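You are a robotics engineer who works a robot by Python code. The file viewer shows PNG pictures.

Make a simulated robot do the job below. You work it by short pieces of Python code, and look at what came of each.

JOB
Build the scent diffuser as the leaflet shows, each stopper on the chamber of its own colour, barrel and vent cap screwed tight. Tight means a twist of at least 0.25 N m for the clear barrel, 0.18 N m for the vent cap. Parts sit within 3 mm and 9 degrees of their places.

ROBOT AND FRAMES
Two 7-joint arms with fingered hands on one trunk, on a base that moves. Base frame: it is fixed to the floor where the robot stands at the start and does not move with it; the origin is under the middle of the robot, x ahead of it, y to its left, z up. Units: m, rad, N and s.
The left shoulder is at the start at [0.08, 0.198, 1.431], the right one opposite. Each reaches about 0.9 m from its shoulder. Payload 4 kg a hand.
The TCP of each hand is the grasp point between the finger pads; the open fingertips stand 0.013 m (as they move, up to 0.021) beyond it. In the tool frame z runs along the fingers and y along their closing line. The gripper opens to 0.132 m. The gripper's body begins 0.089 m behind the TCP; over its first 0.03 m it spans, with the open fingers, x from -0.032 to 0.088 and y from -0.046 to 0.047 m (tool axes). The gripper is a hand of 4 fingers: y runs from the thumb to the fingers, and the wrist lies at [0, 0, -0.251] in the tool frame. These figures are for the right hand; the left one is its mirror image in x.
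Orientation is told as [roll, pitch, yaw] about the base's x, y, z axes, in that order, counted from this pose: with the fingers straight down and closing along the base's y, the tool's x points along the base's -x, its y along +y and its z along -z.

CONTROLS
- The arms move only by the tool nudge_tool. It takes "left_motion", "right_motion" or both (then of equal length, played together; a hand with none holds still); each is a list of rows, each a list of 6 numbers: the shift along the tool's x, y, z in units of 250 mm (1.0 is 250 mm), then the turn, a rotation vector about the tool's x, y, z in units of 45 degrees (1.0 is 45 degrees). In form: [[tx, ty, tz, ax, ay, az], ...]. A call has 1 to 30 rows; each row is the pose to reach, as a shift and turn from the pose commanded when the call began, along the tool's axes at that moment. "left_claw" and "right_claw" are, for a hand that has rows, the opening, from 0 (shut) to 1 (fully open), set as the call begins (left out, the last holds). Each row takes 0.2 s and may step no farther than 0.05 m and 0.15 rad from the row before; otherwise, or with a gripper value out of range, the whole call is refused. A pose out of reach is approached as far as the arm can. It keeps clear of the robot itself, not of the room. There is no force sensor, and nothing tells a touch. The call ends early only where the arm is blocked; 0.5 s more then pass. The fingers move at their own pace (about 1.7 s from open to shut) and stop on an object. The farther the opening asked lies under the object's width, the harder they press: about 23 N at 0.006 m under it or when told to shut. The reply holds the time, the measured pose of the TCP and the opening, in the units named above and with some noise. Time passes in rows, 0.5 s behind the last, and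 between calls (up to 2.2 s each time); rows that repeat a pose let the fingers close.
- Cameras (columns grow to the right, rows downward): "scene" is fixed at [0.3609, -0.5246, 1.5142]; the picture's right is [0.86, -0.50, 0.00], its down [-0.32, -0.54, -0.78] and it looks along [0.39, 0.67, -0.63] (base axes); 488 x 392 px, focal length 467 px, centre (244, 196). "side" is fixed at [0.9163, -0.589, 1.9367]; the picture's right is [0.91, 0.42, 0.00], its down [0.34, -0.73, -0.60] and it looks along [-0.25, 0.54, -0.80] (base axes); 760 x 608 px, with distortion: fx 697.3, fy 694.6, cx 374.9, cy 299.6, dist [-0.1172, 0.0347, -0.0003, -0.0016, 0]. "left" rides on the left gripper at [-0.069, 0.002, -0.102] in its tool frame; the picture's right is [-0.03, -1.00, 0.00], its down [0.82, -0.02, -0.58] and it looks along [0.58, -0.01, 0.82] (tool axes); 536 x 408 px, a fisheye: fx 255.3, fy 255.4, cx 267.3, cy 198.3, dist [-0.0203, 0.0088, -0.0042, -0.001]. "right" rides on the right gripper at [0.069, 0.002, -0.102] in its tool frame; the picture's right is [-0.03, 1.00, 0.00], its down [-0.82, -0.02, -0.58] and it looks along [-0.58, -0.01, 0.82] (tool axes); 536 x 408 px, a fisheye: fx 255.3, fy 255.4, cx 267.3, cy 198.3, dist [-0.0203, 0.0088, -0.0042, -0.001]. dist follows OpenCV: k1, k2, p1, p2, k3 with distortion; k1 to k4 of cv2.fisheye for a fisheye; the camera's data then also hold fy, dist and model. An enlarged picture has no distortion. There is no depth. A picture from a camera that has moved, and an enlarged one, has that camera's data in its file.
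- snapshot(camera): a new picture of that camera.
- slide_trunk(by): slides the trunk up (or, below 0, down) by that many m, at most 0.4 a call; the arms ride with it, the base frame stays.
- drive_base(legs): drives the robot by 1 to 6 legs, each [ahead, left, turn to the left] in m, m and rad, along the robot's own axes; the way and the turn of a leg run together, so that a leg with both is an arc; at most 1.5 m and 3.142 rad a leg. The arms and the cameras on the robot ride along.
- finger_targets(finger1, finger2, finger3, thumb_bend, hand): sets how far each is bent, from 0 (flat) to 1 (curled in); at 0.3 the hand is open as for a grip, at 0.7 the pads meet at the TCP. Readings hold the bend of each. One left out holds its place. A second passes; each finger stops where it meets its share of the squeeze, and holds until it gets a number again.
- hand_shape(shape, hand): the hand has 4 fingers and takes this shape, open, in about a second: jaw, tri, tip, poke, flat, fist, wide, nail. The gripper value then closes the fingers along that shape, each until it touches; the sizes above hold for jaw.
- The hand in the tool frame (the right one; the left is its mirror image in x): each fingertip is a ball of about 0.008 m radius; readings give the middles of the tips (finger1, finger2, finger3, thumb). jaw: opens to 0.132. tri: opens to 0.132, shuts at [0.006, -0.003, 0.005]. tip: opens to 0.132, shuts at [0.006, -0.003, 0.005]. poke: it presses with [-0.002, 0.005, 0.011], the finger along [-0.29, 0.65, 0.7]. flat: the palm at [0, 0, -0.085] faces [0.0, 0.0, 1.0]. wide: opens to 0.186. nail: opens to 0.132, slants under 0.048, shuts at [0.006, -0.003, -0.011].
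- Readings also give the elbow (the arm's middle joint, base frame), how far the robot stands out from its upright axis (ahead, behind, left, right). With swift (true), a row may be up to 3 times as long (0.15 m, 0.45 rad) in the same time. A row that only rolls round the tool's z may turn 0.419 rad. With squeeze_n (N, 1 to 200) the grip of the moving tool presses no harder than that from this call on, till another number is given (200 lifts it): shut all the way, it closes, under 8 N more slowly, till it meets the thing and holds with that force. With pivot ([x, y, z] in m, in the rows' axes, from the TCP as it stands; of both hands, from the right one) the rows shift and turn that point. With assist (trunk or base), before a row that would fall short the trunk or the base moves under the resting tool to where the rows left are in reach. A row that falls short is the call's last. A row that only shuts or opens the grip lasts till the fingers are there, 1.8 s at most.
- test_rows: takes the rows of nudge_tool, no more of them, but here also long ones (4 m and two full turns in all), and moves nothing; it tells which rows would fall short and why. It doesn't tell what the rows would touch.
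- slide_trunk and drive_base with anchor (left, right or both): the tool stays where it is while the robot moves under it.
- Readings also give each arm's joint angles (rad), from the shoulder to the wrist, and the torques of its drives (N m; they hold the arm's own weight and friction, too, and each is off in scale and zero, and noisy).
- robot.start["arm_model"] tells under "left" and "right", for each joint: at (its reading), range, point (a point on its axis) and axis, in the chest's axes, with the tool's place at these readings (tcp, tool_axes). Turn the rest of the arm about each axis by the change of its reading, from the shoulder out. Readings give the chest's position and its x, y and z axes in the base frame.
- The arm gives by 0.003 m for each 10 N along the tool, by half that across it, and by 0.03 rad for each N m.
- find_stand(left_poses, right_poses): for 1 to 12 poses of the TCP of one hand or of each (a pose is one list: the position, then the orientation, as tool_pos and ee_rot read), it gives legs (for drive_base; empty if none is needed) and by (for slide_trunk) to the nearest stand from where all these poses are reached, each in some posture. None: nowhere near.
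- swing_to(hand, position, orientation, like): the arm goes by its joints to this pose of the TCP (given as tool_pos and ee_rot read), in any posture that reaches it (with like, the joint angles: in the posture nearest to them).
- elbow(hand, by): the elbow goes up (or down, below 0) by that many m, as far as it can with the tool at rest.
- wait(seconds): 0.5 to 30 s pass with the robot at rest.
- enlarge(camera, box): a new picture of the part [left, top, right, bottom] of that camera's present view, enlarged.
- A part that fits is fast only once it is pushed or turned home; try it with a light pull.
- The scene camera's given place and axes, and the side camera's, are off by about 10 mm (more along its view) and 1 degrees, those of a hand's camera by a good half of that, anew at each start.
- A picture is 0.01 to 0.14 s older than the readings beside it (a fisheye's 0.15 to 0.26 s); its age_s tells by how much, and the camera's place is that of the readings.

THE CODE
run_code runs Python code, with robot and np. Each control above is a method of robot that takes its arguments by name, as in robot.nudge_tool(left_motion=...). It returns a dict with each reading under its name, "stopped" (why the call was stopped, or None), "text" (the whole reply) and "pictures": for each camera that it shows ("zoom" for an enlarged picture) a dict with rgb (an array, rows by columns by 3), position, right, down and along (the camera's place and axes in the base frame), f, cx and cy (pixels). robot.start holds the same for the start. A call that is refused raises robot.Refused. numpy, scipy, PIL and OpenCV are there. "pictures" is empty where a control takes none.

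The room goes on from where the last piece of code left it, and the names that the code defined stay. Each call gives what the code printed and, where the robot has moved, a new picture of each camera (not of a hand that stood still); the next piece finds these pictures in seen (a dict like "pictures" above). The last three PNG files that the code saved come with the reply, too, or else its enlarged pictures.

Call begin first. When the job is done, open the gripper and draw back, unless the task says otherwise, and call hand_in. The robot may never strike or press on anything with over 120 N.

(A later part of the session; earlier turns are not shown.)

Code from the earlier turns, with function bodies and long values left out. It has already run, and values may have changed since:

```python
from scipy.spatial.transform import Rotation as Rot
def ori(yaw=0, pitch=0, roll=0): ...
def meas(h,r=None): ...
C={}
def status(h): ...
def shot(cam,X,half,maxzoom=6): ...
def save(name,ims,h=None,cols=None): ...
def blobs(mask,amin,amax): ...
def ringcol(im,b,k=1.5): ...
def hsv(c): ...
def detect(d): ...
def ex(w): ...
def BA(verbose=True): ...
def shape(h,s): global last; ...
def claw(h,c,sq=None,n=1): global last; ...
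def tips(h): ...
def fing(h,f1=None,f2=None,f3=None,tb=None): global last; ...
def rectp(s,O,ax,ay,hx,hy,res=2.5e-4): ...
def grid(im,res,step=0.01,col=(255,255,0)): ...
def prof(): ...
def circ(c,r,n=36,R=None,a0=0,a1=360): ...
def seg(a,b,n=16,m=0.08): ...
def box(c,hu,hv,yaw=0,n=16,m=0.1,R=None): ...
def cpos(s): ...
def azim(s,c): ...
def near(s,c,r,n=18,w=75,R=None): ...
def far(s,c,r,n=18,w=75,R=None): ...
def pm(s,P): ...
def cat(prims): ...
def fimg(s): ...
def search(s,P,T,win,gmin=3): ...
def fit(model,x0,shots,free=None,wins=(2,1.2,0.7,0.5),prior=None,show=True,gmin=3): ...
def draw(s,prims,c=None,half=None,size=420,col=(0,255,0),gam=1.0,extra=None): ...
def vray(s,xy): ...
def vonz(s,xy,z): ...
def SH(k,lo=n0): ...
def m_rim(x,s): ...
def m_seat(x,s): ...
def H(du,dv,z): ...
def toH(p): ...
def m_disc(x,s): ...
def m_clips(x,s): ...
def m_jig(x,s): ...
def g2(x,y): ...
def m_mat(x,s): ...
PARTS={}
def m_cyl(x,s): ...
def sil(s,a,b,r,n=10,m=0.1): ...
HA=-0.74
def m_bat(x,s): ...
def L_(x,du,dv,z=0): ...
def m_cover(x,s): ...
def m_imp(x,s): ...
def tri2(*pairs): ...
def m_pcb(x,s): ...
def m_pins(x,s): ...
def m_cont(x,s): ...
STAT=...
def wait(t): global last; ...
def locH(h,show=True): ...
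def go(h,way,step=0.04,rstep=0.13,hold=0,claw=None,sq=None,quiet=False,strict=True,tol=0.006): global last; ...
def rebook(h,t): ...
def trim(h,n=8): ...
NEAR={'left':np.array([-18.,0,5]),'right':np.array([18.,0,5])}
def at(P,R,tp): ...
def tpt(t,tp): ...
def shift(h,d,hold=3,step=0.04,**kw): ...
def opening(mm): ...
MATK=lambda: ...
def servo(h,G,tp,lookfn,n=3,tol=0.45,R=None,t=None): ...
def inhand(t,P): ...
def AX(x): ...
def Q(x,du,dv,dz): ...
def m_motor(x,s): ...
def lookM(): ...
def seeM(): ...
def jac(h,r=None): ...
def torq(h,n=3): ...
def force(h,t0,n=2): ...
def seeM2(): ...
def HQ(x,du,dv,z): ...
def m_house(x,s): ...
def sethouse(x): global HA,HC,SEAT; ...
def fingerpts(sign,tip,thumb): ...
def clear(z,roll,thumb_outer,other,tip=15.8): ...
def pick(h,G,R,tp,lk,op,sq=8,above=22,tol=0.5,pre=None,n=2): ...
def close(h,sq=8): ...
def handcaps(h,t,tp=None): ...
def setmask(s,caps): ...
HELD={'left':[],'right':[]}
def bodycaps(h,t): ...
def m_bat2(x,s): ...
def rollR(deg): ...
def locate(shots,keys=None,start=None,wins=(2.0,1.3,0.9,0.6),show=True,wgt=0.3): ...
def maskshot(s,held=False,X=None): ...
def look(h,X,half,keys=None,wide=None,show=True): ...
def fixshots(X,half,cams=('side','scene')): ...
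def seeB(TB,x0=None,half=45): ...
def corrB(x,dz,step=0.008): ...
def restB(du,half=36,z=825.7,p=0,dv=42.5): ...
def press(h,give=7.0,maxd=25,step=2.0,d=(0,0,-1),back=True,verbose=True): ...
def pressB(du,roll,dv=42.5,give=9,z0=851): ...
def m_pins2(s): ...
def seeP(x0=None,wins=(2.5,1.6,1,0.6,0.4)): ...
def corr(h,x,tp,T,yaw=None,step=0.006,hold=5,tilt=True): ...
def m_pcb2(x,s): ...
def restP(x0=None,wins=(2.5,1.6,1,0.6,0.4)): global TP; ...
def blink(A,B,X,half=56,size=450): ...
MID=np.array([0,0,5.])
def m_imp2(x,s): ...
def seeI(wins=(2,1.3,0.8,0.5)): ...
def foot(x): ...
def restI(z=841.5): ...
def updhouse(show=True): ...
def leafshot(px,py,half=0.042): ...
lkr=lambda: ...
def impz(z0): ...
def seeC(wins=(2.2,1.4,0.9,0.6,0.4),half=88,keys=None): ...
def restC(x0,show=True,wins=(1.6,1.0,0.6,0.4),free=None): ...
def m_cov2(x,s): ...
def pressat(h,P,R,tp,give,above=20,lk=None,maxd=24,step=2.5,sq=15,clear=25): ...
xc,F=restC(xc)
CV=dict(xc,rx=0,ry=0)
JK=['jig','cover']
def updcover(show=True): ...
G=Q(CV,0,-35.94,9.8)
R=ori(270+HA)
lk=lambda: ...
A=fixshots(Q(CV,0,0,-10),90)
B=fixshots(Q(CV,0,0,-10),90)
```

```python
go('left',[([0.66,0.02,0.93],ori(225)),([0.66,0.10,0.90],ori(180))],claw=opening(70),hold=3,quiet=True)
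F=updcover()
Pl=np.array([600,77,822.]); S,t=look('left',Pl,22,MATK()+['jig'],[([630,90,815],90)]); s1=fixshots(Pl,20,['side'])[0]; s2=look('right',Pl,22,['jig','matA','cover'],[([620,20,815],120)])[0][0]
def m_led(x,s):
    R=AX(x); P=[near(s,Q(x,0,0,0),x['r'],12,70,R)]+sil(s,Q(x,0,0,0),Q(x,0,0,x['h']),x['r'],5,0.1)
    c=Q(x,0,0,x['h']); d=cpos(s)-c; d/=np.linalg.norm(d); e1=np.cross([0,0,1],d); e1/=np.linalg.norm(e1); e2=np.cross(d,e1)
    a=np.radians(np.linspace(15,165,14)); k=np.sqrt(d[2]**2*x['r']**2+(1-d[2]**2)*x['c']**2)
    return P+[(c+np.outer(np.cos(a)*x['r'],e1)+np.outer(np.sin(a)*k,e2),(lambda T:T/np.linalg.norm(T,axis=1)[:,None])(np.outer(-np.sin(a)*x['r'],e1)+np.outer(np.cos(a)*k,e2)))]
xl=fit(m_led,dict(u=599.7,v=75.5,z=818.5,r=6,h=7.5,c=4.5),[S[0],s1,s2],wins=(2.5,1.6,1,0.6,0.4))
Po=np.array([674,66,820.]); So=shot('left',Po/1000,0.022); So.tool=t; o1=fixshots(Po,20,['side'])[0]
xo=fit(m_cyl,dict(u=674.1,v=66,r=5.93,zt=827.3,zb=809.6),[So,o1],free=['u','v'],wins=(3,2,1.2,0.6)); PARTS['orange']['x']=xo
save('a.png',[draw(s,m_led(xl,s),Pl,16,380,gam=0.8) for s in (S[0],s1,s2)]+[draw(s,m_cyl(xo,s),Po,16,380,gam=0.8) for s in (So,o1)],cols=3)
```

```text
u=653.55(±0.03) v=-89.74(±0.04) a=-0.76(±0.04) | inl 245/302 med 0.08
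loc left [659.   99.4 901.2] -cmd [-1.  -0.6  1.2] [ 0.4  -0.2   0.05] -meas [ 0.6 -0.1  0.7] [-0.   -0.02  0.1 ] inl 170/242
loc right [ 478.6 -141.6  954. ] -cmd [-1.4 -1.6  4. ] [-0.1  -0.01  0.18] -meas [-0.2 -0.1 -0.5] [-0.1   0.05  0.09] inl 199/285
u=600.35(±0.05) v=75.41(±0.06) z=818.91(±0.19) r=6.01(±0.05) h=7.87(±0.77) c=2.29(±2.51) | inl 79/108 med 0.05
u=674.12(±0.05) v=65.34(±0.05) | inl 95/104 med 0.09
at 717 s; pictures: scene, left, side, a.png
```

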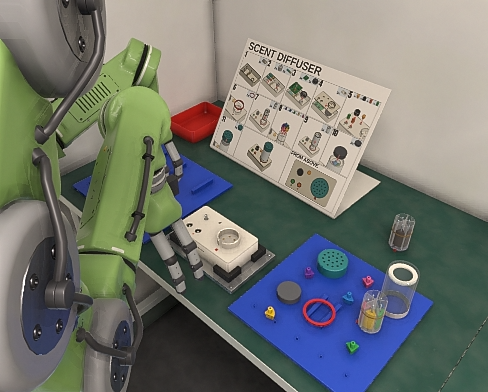

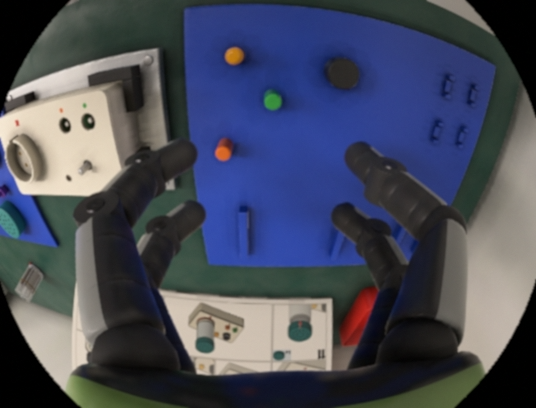

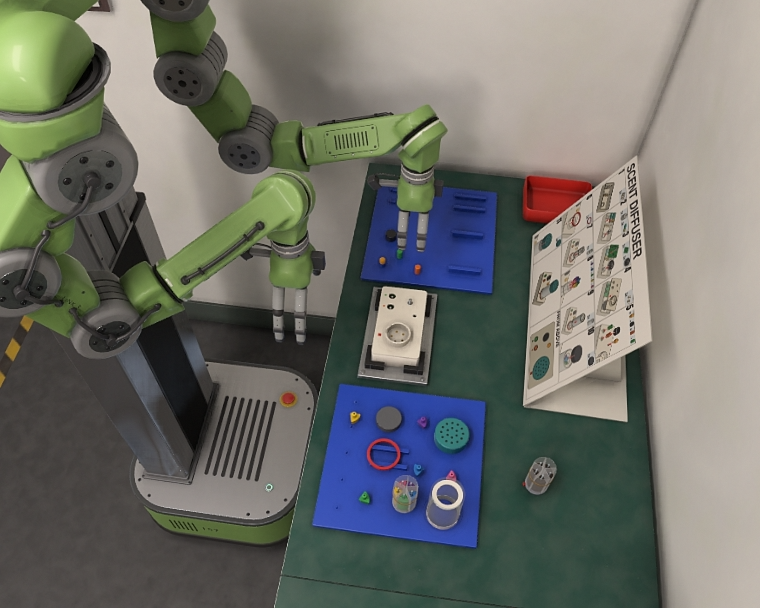

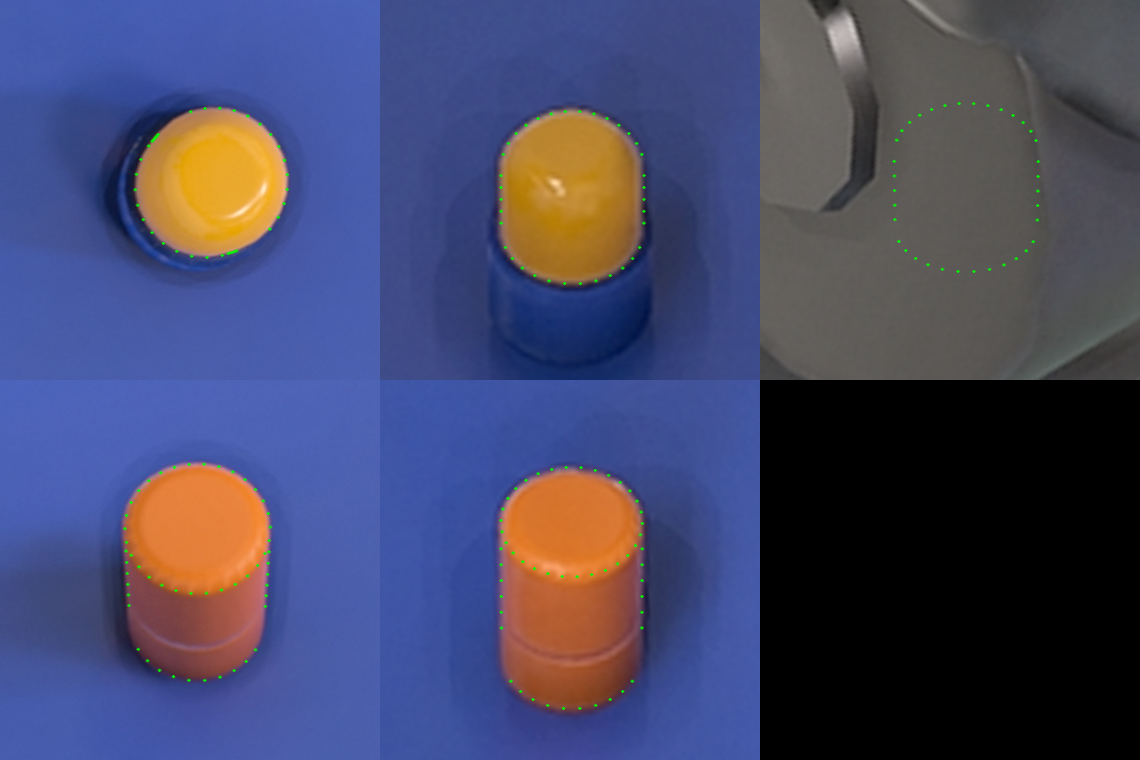

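```python
STAT['orange0']=lambda s:m_cyl(PARTS['orange']['x'],s)
Gl=np.array([xl['u'],xl['v'],824.8]); R=ori(90); STAT['led0']=lambda s:m_led(xl,s)
lk=lambda:look('left',Gl,30,MATK()+['jig','cover'],[(Gl+[25,-40,-10],90),(Gl+[25,40,-10],60)],show=False)
t=pick('left',Gl,R,NEAR['left'],lk,22,above=18)
del STAT['led0']; close('left',sq=8)
S,t=lk(); x=fit(m_led,xl,[S[0]]+fixshots(Gl,20,['side']),free=['u','v'],wins=(2,1.2,0.6)); tpL=inhand(t,Q(x,0,0,0)); print(tpL)
im=[draw(S[0],m_led(x,S[0]),Gl,20,400)]
HELD['left']=[(tpL+[0,0,-5],tpL+[0,0,6],8)]
shift('left',[0,0,14],step=0.003,hold=0); shift('left',[0,0,60])
RL=ori(180+HA); TL=Q(CV,25.53,15.78,0)
go('left',[at(TL+[0,30,50],RL,tpL),at(TL+[0,0,22],RL,tpL)],hold=5)
def views(h,P,half=22,obs=True,fix=('side','scene'),show=True):
    o='right' if h=='left' else 'left'
    S,t=look(h,P,half,JK,[(Q(CV,0,0,-10),90)],show=show); F=fixshots(P,half,fix)
    if obs: F.append(look(o,P,half,JK,[(Q(CV,0,0,-10),100)],show=False)[0][0])
    return [S[0]]+F,t
V4,t=views('left',TL+[0,0,22]); P=tpt(t,tpL)
x=fit(m_led,dict(xl,u=P[0],v=P[1],z=P[2],rx=0,ry=0),V4,free=['u','v','z','rx','ry'],wins=(1.5,1,0.6,0.4),prior=dict(rx=0.5,ry=0.5)); print(Q(x,0,0,0)-TL,inhand(t,Q(x,0,0,0)))
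save('a.png',im+[draw(s,m_led(x,s),P,24,400) for s in V4],cols=3)
```

```text
above err [-2.58 -1.17 -2.2 ] rot [ 0.33 -0.23 -0.01]
 err [ 1.01  1.76 -1.27]
 err [-0.24 -0.8   0.42]
 err [ 0.67  0.58 -0.16]
closed 0.0045 [[-18.5, 11.5, 4.9], [18.0, 4.1, 4.5], [18.1, -6.3, 3.2], [-18.8, -12.5, 5.1]]
u=599.94(±0.08) v=74.58(±0.06) | inl 31/72 med 0.08
[-17.6484  -0.2165  10.8414]
left pos [696.1 -75.8 884.2] dpos [-0.8 -1.1  0.1] drot(deg) [ 0.46 -0.12 -0.11] w 4.8
loc left [696.5 -75.1 884. ] -cmd [-0.4 -0.4 -0.2] [ 0.5  -0.14 -0.06] -meas [ 0.4  0.7 -0.2] [ 0.04 -0.02  0.05] inl 144/250
u=678.23(±0.17) v=-74.90(±0.11) z=874.91(±0.16) rx=0.03(±0.49) ry=-3.85(±1.34) | inl 50/144 med 0.06
[-1.0536 -0.6023 23.6264] [-18.2726   0.0969   9.0127]
at 735 s; pictures: scene, left, side, a.png
```

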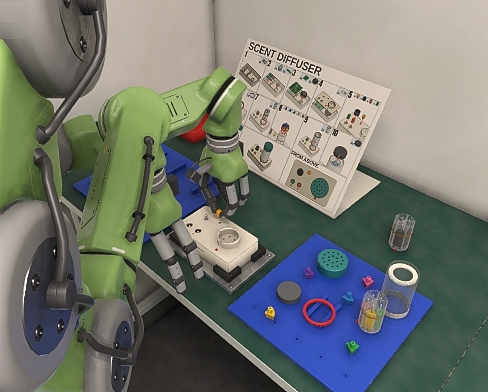

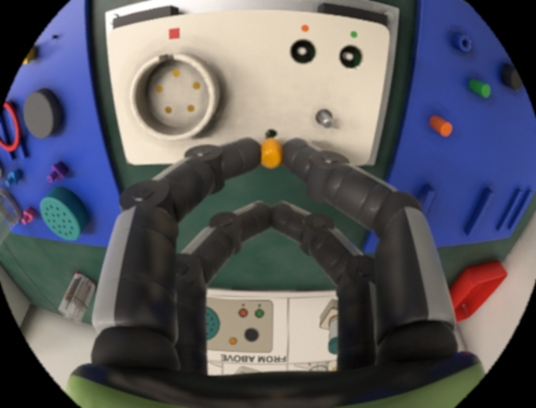

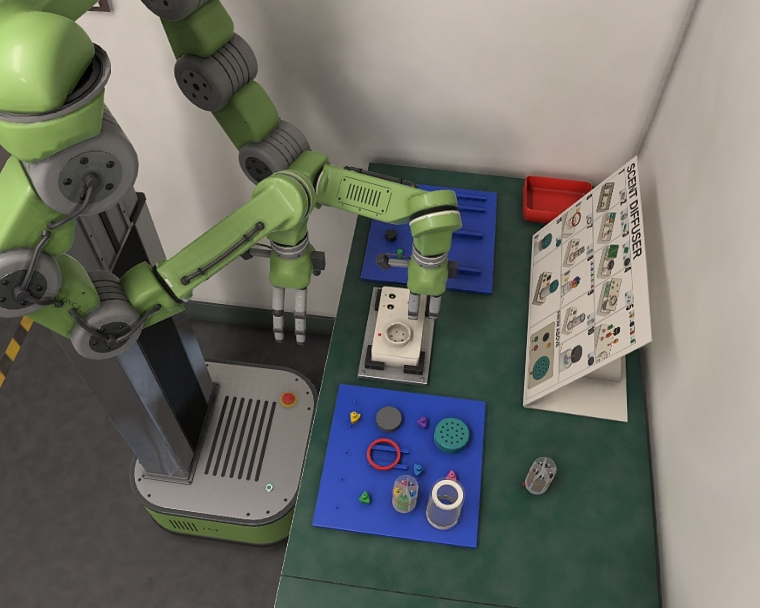

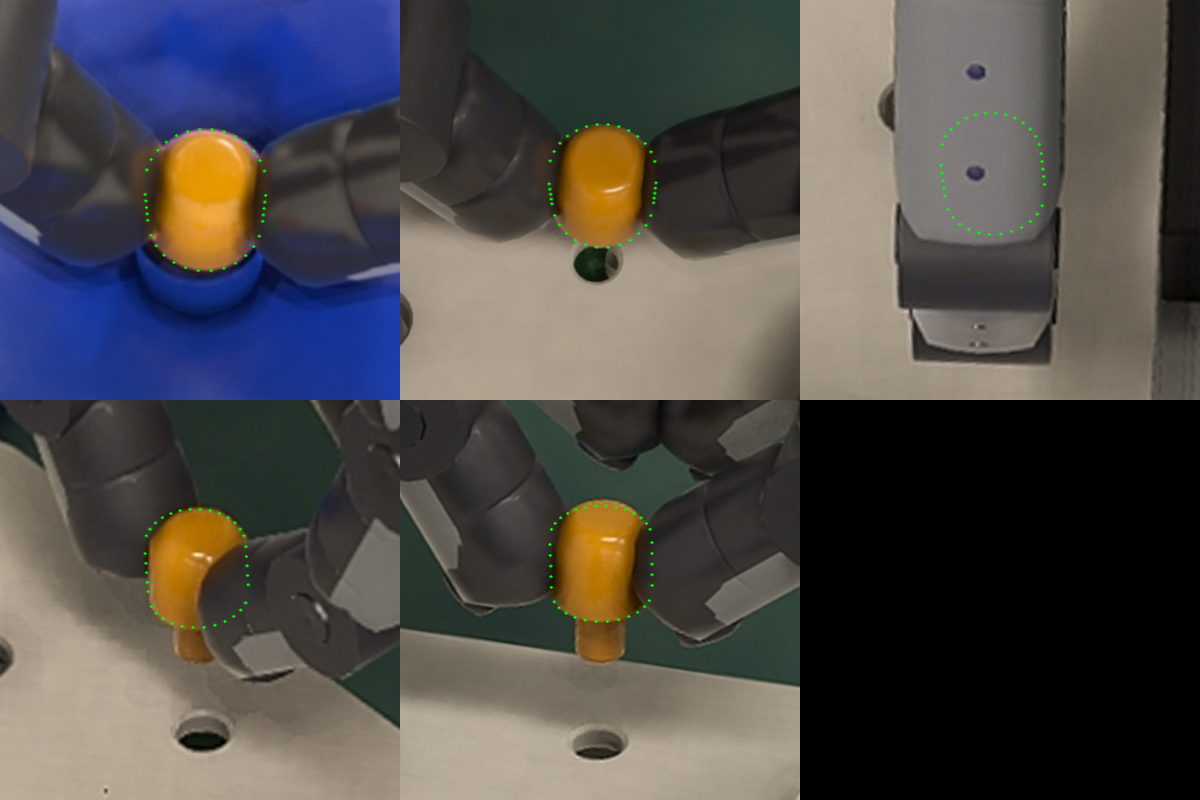

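```python
def m_led2(x,s):
    R=AX(x); P=[near(s,Q(x,0,0,0),6.0,12,55,R),circ(Q(x,0,0,x['ht']),x['rt'],14,R)]
    if s.cam!='left':
        P+=sil(s,Q(x,0,0,-x['L']),Q(x,0,0,-x['L']+3.5),x['rs'],5,0.1)+[near(s,Q(x,0,0,-x['L']),x['rs'],9,65,R)]
    return P
V3=[s for s in V4 if s.cam!='side']
xl2=fit(m_led2,dict(u=x['u'],v=x['v'],z=x['z'],rx=0,ry=0,ht=11,rt=3.7,L=8,rs=2.8),V3,wins=(1.2,0.8,0.5,0.4),prior=dict(rx=2,ry=2))
print(Q(xl2,0,0,-xl2['L'])-TL)
save('a.png',[draw(s,m_led2(xl2,s),P,18,450) for s in V3])
```

```text
u=678.34(±0.13) v=-74.83(±0.07) z=874.31(±0.13) rx=1.14(±0.45) ry=1.12(±0.85) ht=10.87(±0.14) rt=3.87(±0.08) L=7.81(±0.18) rs=3.01(±0.06) | inl 82/116 med 0.06
[-1.0959 -0.3741 15.2184]
at 735 s; pictures: a.png
```

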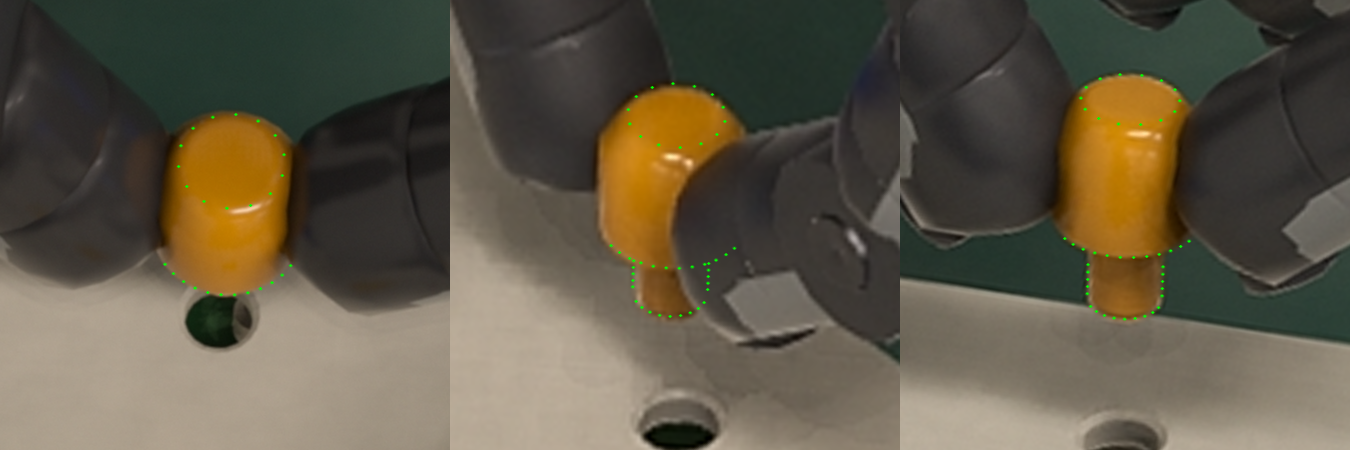

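```python
def align(h,see,e,heights,tol=0.35,extra=2):
    """step down through the heights, correcting sideways; at the last one repeat until within tol"""
    hs=list(heights)+[heights[-1]-0.3*(i+1) for i in range(extra)]
    for i,z in enumerate(hs):
        if i>=len(heights) and np.abs(e[:2]).max()<tol: break
        k=0.9 if np.abs(e[:2]).max()>0.8 else 0.75
        shift(h,[-e[0]*k,-e[1]*k,min(z-e[2],-0.3)],step=0.003,hold=5); e=see()
    return e
class Trk:
    def __init__(S,h,model,x,t,tip,T,cams=(0,1,2,3),half=20,free=('u','v','z','rx','ry'),prior=None,mid=0,obs=True,gmin=3):
        S.__dict__.update(h=h,model=model,x=dict(x),tip=tip,T=np.array(T),cams=cams,half=half,free=list(free),prior=prior or dict(rx=1,ry=1),mid=mid,obs=obs,gmin=gmin); S.keep(x,t)
    def keep(S,x,t): S.x=dict(x); S.tp=inhand(t,Q(x,0,0,0)); S.Rrel=t[1].T@AX(x); S.t=t
    def guess(S,t):
        P=tpt(t,S.tp); a=Rot.from_matrix(t[1]@S.Rrel).as_euler('XYZ',degrees=True); return dict(S.x,u=P[0],v=P[1],z=P[2],rx=a[0],ry=a[1],a=a[2])
    def __call__(S,wins=(1.3,0.8,0.5,0.4),size=400):
        P=tpt(C[S.h],S.tp)+[0,0,S.mid]; V,t=views(S.h,P,S.half,obs=S.obs,show=False); V=[V[i] for i in S.cams if i<len(V)]
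        x=fit(S.model,S.guess(t),V,free=S.free,wins=wins,prior=S.prior,show=False,gmin=S.gmin); S.keep(x,t); e=Q(x,*S.tip)-S.T; S.V=V
        print('tip-target',e.round(2),'tilt %.1f %.1f'%(x['rx'],x['ry']),('yaw %.1f'%x['a']) if 'a' in S.free else '','inhand',S.tp.round(1),'give',((t[0]-C[S.h][0])*1000).round(1))
        save('a.png',[draw(s,S.model(x,s),Q(x,0,0,S.mid),S.half,size,gam=0.8) for s in V]); return e
trk=Trk('left',m_led2,xl2,t,(0,0,-7.8),TL,cams=(0,2,3))
e=align('left',trk,Q(xl2,0,0,-7.8)-TL,[5,1.5])
```

```text
tip-target [0.18 0.96 5.36] tilt 1.3 1.0  inhand [-18.   -0.1   9.9] give [-0.3  0.5  0.5]
tip-target [-0.19 -0.62  1.89] tilt 1.1 1.3  inhand [-18.1  -0.1   9.7] give [-0.4 -0.2  0.7]
tip-target [ 0.3  -0.41  0.8 ] tilt -1.4 1.6  inhand [-17.8   0.1  10.3] give [-0.3  0.1  0.9]
tip-target [-0.45  0.02 -0.18] tilt -2.3 7.2  inhand [-17.8  -0.1  11.2] give [-0.1  0.1  1.1]
at 741 s; pictures: scene, left, side, a.png
```

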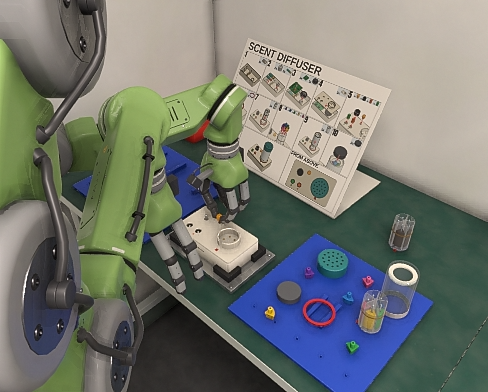

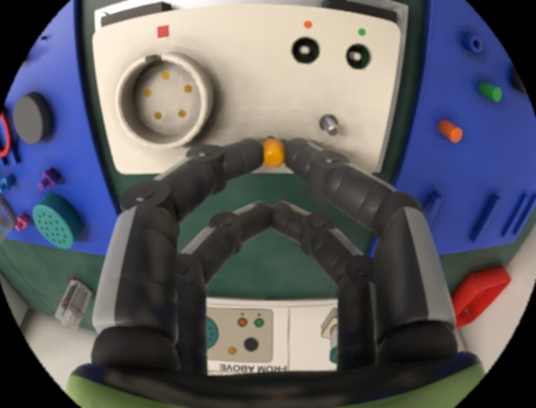

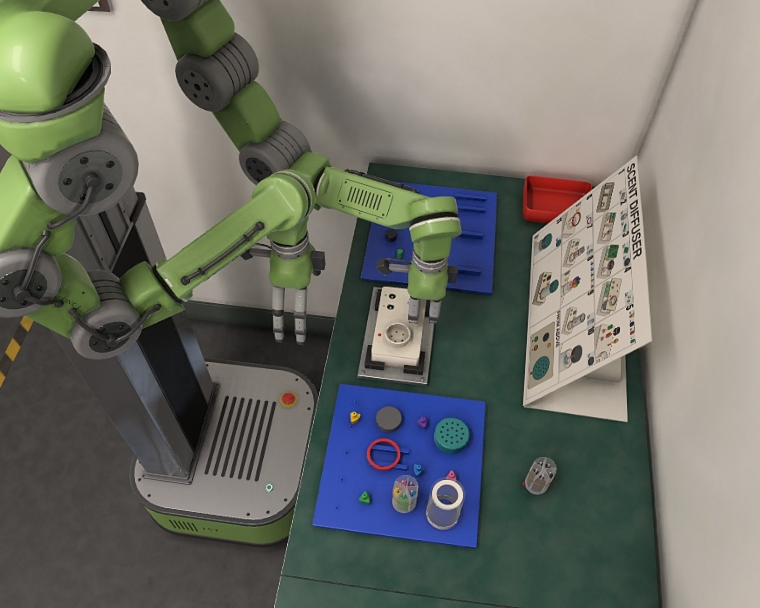

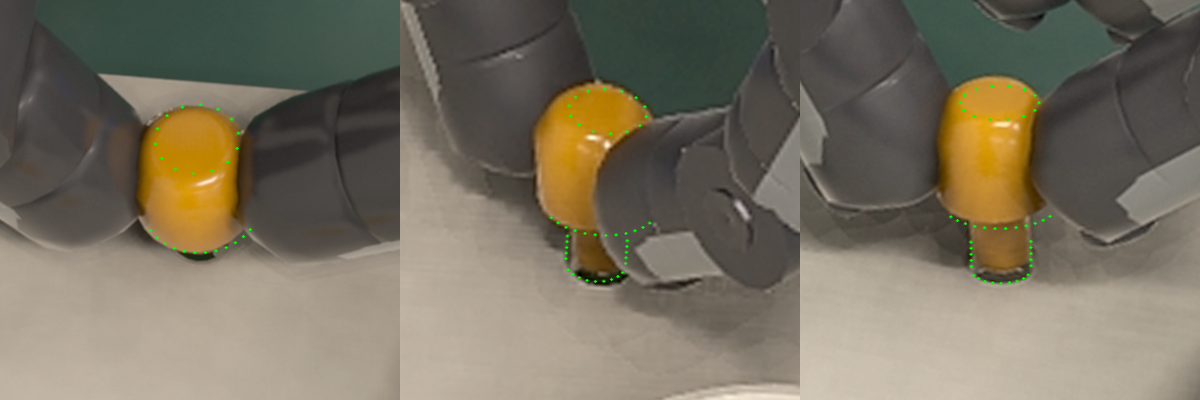

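```python
import inspect
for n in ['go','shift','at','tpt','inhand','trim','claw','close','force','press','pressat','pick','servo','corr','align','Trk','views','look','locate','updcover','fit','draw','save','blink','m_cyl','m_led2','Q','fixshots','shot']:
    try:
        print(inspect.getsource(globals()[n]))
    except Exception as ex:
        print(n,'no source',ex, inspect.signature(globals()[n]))
```

```text
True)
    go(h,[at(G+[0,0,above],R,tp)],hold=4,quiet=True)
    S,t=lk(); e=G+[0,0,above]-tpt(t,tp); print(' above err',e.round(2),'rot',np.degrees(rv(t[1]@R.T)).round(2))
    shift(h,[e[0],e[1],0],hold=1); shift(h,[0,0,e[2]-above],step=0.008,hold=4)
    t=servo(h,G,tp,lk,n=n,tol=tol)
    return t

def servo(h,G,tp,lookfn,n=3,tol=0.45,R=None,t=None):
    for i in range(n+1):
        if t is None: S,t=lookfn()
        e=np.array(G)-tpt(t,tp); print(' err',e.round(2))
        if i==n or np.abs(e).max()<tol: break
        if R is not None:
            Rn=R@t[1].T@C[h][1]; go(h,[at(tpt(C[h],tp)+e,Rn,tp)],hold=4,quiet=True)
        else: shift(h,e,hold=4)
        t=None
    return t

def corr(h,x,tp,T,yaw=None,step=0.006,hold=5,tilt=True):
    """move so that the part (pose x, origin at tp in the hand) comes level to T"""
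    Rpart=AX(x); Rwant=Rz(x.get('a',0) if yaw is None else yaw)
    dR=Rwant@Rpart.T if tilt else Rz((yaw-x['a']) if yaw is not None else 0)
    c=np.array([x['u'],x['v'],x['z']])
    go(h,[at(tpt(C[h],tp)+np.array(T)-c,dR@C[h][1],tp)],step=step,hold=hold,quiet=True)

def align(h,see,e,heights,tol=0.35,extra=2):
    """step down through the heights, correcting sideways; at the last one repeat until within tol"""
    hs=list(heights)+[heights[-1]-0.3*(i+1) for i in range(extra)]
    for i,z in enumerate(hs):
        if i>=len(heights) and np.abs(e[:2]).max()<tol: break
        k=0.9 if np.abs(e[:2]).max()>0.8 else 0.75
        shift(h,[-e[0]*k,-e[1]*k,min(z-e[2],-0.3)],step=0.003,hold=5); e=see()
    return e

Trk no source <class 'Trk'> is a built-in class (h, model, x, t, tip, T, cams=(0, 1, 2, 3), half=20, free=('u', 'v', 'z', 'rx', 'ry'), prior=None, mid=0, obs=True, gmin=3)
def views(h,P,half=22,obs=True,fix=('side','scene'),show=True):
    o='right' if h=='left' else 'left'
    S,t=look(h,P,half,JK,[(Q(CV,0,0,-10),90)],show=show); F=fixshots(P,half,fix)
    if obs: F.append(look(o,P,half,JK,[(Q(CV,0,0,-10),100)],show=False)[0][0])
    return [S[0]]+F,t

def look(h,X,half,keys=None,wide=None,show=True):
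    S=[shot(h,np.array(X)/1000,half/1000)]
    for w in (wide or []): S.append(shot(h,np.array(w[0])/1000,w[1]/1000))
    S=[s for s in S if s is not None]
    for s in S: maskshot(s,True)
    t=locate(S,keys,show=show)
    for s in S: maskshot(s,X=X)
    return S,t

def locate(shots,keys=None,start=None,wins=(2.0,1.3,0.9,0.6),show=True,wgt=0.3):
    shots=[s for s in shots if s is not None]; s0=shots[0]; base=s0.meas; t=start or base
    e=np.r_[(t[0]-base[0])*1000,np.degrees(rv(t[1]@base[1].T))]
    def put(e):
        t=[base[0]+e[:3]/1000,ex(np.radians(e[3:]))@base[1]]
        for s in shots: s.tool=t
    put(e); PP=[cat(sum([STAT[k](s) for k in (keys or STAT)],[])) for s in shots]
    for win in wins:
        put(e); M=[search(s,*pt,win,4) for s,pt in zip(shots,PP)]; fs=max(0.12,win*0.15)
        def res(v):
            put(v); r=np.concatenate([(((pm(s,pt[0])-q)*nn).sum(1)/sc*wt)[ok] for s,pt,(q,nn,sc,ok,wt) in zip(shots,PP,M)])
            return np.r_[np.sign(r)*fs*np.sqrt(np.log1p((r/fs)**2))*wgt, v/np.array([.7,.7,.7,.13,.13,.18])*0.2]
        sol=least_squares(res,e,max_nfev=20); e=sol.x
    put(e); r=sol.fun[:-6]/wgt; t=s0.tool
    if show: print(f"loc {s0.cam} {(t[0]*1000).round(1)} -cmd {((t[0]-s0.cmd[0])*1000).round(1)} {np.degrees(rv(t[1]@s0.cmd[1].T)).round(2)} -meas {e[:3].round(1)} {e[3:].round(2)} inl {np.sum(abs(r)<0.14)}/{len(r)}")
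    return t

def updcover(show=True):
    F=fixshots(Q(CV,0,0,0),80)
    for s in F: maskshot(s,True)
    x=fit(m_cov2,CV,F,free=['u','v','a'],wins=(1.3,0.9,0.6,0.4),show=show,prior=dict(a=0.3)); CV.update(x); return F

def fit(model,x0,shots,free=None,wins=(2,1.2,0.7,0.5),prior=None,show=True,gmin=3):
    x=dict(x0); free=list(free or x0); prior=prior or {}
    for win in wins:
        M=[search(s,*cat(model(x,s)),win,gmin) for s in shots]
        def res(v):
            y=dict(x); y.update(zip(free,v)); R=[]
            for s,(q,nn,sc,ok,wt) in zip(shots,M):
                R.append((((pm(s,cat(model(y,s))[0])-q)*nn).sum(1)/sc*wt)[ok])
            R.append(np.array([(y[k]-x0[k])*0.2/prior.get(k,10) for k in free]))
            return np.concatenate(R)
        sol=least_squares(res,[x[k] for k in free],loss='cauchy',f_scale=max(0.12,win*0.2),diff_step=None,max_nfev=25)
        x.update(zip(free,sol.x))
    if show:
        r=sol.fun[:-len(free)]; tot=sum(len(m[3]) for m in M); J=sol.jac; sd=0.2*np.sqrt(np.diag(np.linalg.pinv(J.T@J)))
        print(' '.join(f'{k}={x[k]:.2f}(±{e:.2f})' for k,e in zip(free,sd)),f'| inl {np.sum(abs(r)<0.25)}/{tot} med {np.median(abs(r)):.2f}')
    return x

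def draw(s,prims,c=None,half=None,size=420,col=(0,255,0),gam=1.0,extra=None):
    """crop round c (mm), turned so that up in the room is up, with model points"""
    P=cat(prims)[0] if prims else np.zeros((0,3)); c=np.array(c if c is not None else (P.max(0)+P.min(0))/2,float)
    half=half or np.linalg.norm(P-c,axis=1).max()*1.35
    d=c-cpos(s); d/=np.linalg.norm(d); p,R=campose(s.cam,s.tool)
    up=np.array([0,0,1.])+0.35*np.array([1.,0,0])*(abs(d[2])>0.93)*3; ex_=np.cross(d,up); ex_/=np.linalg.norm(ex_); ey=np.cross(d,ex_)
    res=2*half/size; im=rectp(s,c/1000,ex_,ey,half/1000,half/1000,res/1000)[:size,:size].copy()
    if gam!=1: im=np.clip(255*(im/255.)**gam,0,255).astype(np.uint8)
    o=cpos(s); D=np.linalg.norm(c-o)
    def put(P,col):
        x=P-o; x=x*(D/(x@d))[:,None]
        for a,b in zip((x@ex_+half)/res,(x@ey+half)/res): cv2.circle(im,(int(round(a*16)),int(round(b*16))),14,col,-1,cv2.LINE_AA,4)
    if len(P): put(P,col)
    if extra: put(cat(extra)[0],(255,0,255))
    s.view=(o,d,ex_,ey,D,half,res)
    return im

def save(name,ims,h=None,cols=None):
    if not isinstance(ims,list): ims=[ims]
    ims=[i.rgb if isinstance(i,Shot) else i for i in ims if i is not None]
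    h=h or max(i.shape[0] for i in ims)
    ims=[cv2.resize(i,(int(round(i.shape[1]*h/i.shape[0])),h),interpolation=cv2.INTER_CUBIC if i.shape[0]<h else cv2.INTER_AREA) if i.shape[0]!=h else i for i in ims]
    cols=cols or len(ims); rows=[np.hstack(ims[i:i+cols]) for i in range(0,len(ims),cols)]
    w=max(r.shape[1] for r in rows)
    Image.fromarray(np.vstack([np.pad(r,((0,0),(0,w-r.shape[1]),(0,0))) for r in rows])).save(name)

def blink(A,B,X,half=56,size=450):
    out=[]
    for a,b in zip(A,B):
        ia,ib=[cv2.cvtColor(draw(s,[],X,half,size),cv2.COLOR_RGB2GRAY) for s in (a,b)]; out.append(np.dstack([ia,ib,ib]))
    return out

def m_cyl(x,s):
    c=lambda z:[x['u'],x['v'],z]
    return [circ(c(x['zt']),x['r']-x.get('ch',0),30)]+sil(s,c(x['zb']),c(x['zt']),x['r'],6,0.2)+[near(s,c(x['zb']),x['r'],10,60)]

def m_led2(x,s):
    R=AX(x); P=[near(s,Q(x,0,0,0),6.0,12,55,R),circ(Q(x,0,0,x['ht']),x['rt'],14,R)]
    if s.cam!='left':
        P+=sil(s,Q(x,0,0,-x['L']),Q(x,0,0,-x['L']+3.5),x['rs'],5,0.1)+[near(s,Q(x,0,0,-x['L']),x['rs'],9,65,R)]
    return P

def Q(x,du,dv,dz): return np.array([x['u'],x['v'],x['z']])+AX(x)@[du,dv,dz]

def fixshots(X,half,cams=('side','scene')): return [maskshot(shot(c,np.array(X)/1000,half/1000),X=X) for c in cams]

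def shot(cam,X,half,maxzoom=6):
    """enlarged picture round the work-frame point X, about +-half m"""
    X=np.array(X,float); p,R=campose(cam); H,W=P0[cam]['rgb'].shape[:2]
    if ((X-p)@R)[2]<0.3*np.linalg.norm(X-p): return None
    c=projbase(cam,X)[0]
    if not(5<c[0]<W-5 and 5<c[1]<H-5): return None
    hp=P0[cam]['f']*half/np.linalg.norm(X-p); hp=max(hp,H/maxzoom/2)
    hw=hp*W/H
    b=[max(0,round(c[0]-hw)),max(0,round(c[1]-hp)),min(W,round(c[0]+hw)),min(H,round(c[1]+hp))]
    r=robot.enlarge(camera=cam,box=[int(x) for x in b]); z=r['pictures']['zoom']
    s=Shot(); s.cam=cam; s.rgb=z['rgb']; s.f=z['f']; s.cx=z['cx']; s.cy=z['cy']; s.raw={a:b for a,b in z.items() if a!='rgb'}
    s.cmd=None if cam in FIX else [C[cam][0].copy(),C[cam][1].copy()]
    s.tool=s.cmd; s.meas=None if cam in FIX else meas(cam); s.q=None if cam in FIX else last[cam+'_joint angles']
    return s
at 741 s; pictures: none, as the robot has not moved
```

```python
print(trk.x, trk.tip, trk.T, trk.cams, trk.half, trk.free, trk.prior, PARTS)
print(status('left'),tips('left'))
e=trk(size=450)
```

```text
{'u': np.float64(679.8260023583383), 'v': np.float64(-73.96763750775631), 'z': np.float64(858.8364916636691), 'rx': np.float64(-2.3041626812133287), 'ry': np.float64(7.249913620716279), 'ht': np.float64(10.870010543388235), 'rt': np.float64(3.874916915578591), 'L': np.float64(7.810240688547935), 'rs': np.float64(3.01297328043628), 'a': np.float64(-0.010395508924466916)} (0, 0, -7.8) [679.2875 -74.2995 851.2847] (0, 2, 3) 20 ['u', 'v', 'z', 'rx', 'ry'] {'rx': 1, 'ry': 1} {'motor': {'shots': [<Shot object at 0x7ff26ef1a5d0>, <Shot object at 0x7ff26ee4e7b0>, <Shot object at 0x7ff26eeda7b0>, <Shot object at 0x7ff26ef18c30>, <Shot object at 0x7ff26ef1bf70>], 'x': {'u': np.float64(594.595486799037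), 'v': np.float64(192.03417074599355), 'r': np.float64(9.959417549794251), 'zt': np.float64(824.6912574742634), 'zb': np.float64(810.9239853956567)}}, 'knob': {'shots': [<Shot object at 0x7ff26ef19db0>, <Shot object at 0x7ff26ee4e7b0>, <Shot object at 0x7ff26eeda7b0>, <Shot object at 0x7ff26ef18c30>, <Shot object at 0x7ff26ef1bf70>], 'x': {'u': np.float64(609.5564944771056), 'v': np.float64(151.89304975217323), 'r': np.float64(11.767059129096667), 'zt': np.float64(823.3621511651666), 'zb': np.float64(809.4140492194111)}}, 'green': {'shots': [<Shot object at 0x7ff26ef1aad0>, <Shot object at 0x7ff26ee4e7b0>, <Shot object at 0x7ff26eeda7b0>, <Shot object at 0x7ff26ef18c30>, <Shot object at 0x7ff26ef1bf70>], 'x': {'u': np.float64(633.0506584798743), 'v': np.float64(101.94746783891824), 'r': np.float64(5.9268200974277665), 'zt': np.float64(827.3096409696694), 'zb': np.float64(809.6191381533097)}}, 'orange': {'shots': [<Shot object at 0x7ff26ef1af30>, <Shot object at 0x7ff26ee4e7b0>, <Shot object at 0x7ff26eeda7b0>, <Shot object at 0x7ff26ef18c30>, <Shot object at 0x7ff26ef1bf70>], 'x': {'u': np.float64(674.1150013706771), 'v': np.float64(65.34282005047433), 'r': 5.93, 'zt': 827.3, 'zb': 809.6}}, 'led': {'shots': [<Shot object at 0x7ff26ef1ba70>, <Shot object at 0x7ff26ee4e7b0>, <Shot object at 0x7ff26eeda7b0>, <Shot object at 0x7ff26ef18c30>, <Shot object at 0x7ff26ef1bf70>], 'x': {'u': np.float64(600.6708246665028), 'v': np.float64(79.63061070806471), 'r': np.float64(4.980313516070437), 'zt': np.float64(825.6467560553145), 'zb': np.float64(812.623769085735)}}}
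left pos [697.8 -73.9 869.9] dpos [0.1 0.6 0.9] drot(deg) [ 0.46 -0.12 -0.11] w 3.7 [[-17.4, 10.4, 4.7], [18.0, 4.1, 4.5], [18.1, -6.3, 3.2], [-17.0, -12.0, 6.0]]
Traceback (most recent call last):
  File "code89", line 15, in views
    S,t=look(h,P,half,JK,[(Q(CV,0,0,-10),90)],show=show); F=fixshots(P,half,fix)
        ~~~~^^^^^^^^^^^^^^^^^^^^^^^^^^^^^^^^^^^^^^^^^^^^
  File "code50", line 33, in look
    t=locate(S,keys,show=show)
  File "code50", line 8, in locate
    put(e); PP=[cat(sum([STAT[k](s) for k in (keys or STAT)],[])) for s in shots]
    ~~~^^^
  File "code50", line 6, in put
    t=[base[0]+e[:3]/1000,ex(np.radians(e[3:]))@base[1]]
                          ^^
NameError: name 'ex' is not defined
at 741 s; pictures: 1439_zoom.png, 1440_zoom.png
```

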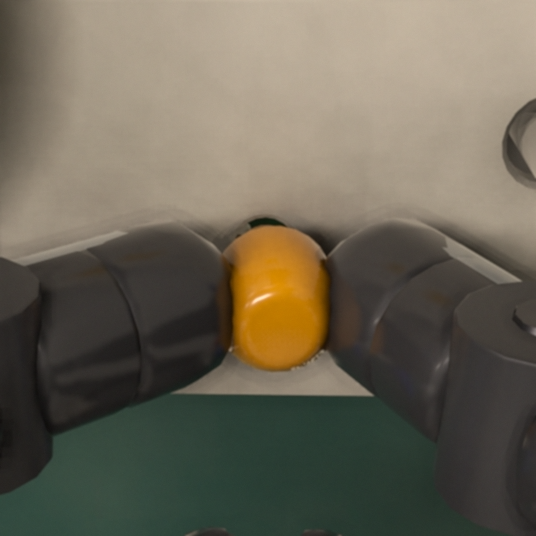

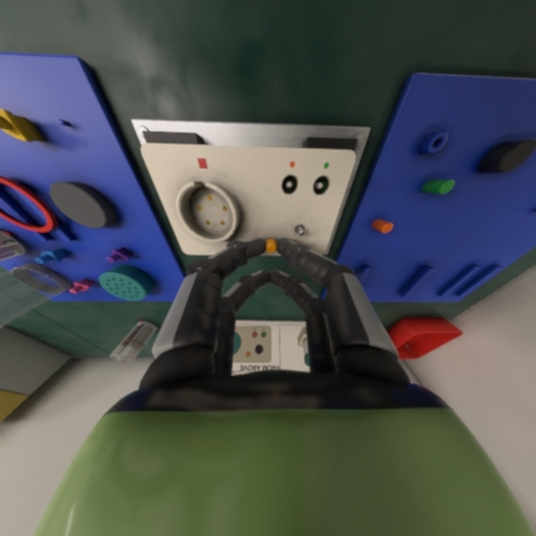

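```python
def ex(v): return Rot.from_rotvec(np.array(v,float)).as_matrix()
x=trk.x; x.update(rx=-0.5,ry=2.5); trk.keep(x,trk.t)
e=trk(size=450)
```

```text
tip-target [ 0.08  0.08 -0.52] tilt -2.5 6.1  inhand [-17.4  -0.1  11.5] give [-0.1  0.1  1. ]
at 741 s; pictures: a.png
```

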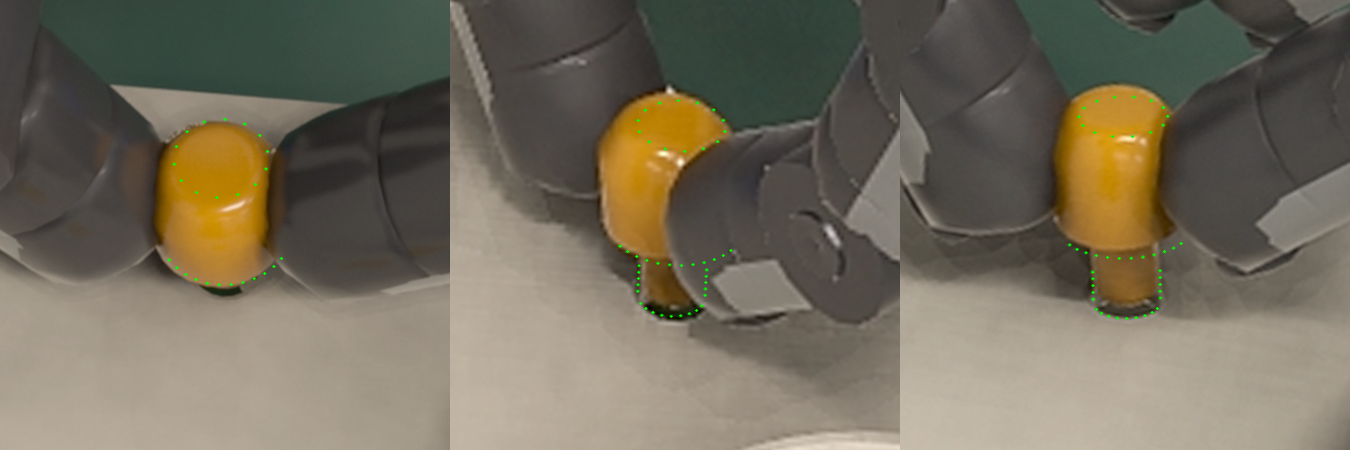

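```python
t0=torq('left',2)
shift('left',[0,0,-2],step=0.001,hold=4); print(force('left',t0).round(1),status('left'))
shift('left',[0,0,-2],step=0.001,hold=4); print(force('left',t0).round(1),status('left'))
P=TL+[0,0,8]; V,t=views('left',P,20,show=True)
save('a.png',[draw(s,[],P,20,420,gam=0.8) for s in V])
```

```text
[-0.4 -0.7 -2.5  0.1 -0.2 -0. ] left pos [697.1 -74.7 867.4] dpos [-0.6 -0.2  0.4] drot(deg) [ 0.46 -0.12 -0.11] w 3.7
[ 0.4 -0.7 -3.5 -0.1 -0.  -0.1] left pos [697.4 -75.1 866.8] dpos [-0.3 -0.6  1.8] drot(deg) [ 0.46 -0.12 -0.11] w 4.6
loc left [697.8 -74.7 866.4] -cmd [ 0.1 -0.2  1.4] [ 0.46 -0.14 -0.08] -meas [ 0.4  0.4 -0.4] [ 0.   -0.02  0.03] inl 118/224
at 745 s; pictures: scene, left, side, a.png
```

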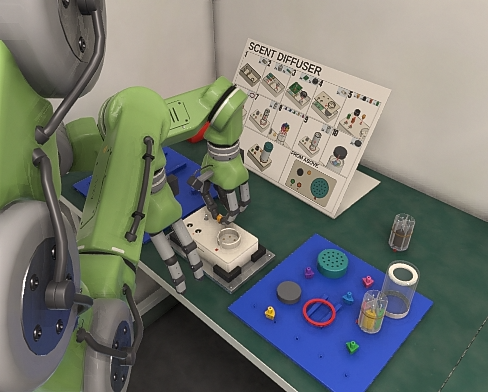

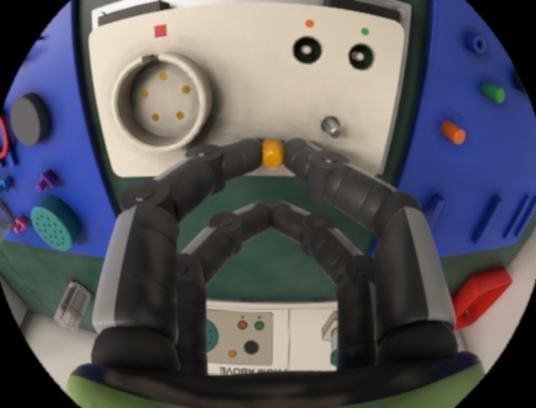

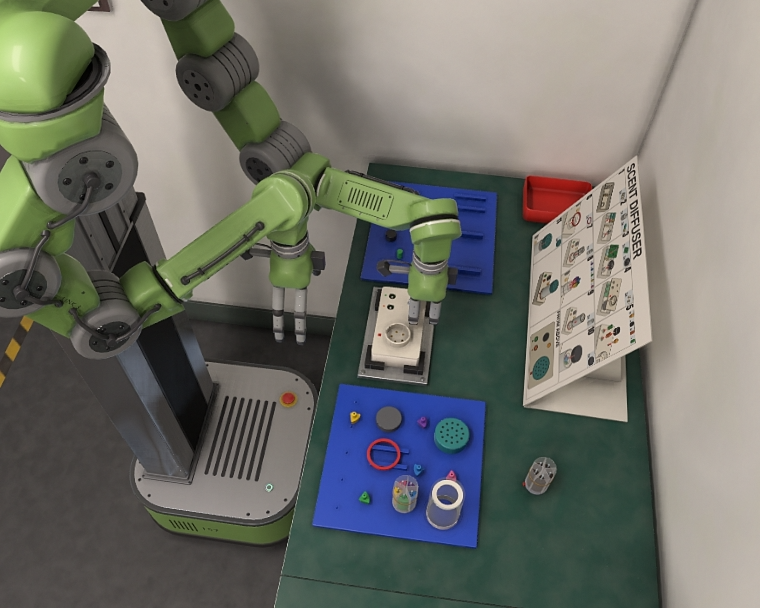

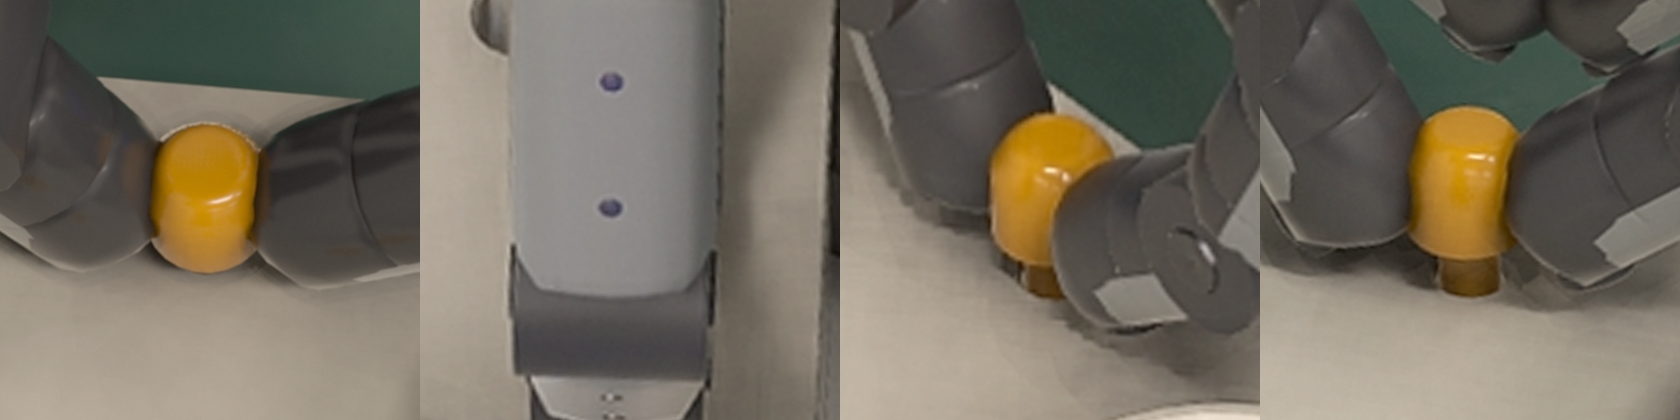

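```python
for i in range(2):
    shift('left',[0,0,-1.5],step=0.001,hold=4); print(force('left',t0).round(1),status('left'),tips('left'))
V,t=views('left',P,20,show=True)
save('a.png',[draw(s,[],P,20,420,gam=0.8) for s in (V[0],V[2],V[3])])
```

```text
[ 0.3 -0.6 -4.4 -0.1 -0.1 -0. ] left pos [697.9 -75.6 865.5] dpos [ 0.2 -1.2  2. ] drot(deg) [ 0.46 -0.12 -0.11] w 4.6 [[-18.2, 10.8, 4.5], [18.0, 4.1, 4.5], [18.1, -6.3, 3.2], [-18.5, -12.1, 5.0]]
[ 0.4 -1.5 -5.2  0.  -0.1 -0. ] left pos [698.1 -75.8 863.9] dpos [ 0.4 -1.3  1.9] drot(deg) [ 0.46 -0.12 -0.11] w 4.6 [[-18.2, 10.8, 4.5], [18.0, 4.1, 4.5], [18.1, -6.3, 3.2], [-18.5, -12.1, 5.0]]
loc left [697.8 -75.1 864.4] -cmd [ 0.1 -0.6  2.4] [ 0.48 -0.1  -0.1 ] -meas [-0.3  0.8  0.5] [0.02 0.02 0.01] inl 121/222
at 749 s; pictures: scene, side, a.png
```

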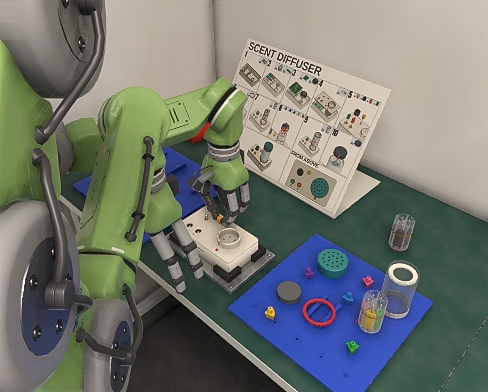

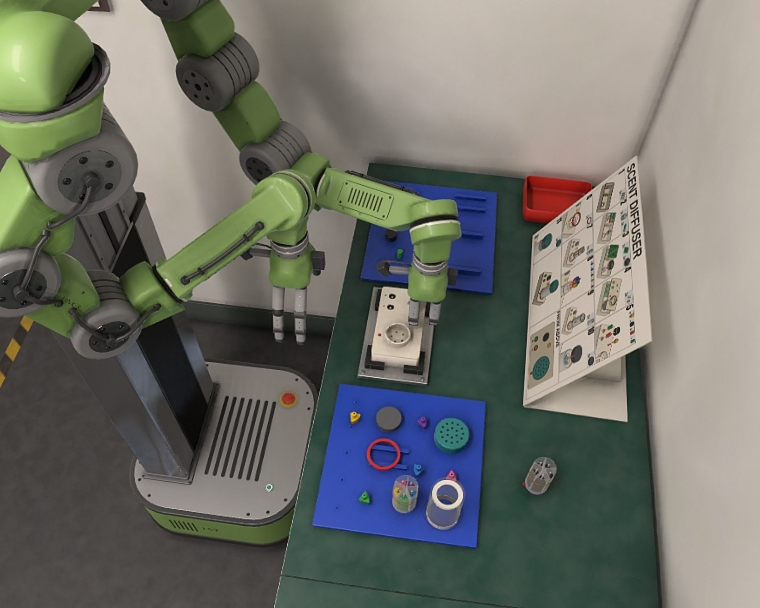

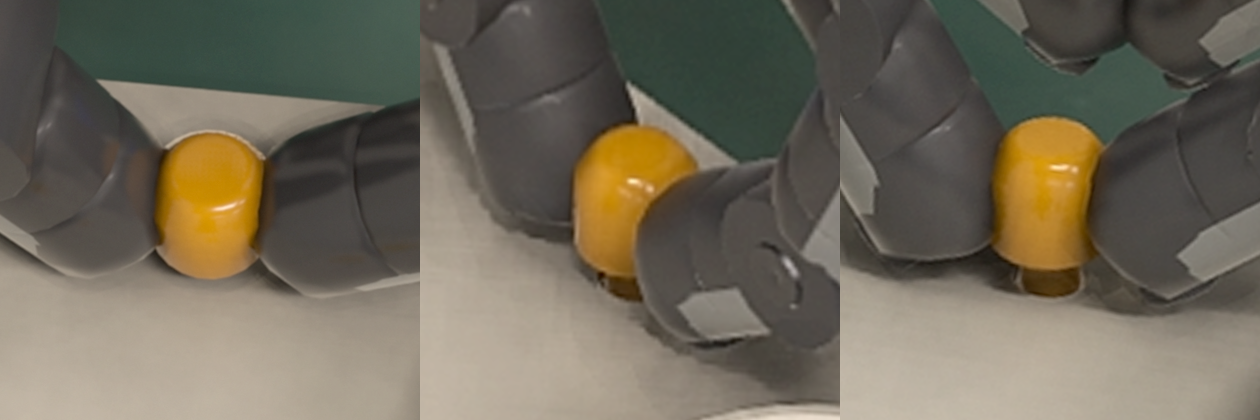

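```python
shift('left',[0,0,2.0],step=0.001,hold=2)
claw('left',opening(20)); wait(0.5); HELD['left']=[]
shift('left',[0,0,32],step=0.008,hold=3)
V,t=views('left',P,20,show=True)
def m_top(x,s): return [circ(Q(x,0,0,10.87),3.87,14,AX(x)),near(s,Q(x,0,0,0),5.6,12,60,AX(x))]+sil(s,Q(x,0,0,2),Q(x,0,0,8),5.0,4,0.1)
xl=fit(m_top,dict(u=TL[0],v=TL[1],z=854.5,rx=0,ry=0),V,free=['u','v','z'])
save('a.png',[draw(s,m_top(xl,s),P,20,420,gam=0.8) for s in V])
```

```text
loc left [697.1 -75.1 894.6] -cmd [-0.6 -0.6 -1.5] [ 0.45 -0.17 -0.07] -meas [ 0.4  0.6 -0.7] [-0.01 -0.05  0.04] inl 126/286
u=679.51(±0.11) v=-74.57(±0.08) z=855.45(±0.12) | inl 70/136 med 0.15
at 753 s; pictures: scene, left, side, a.png
```

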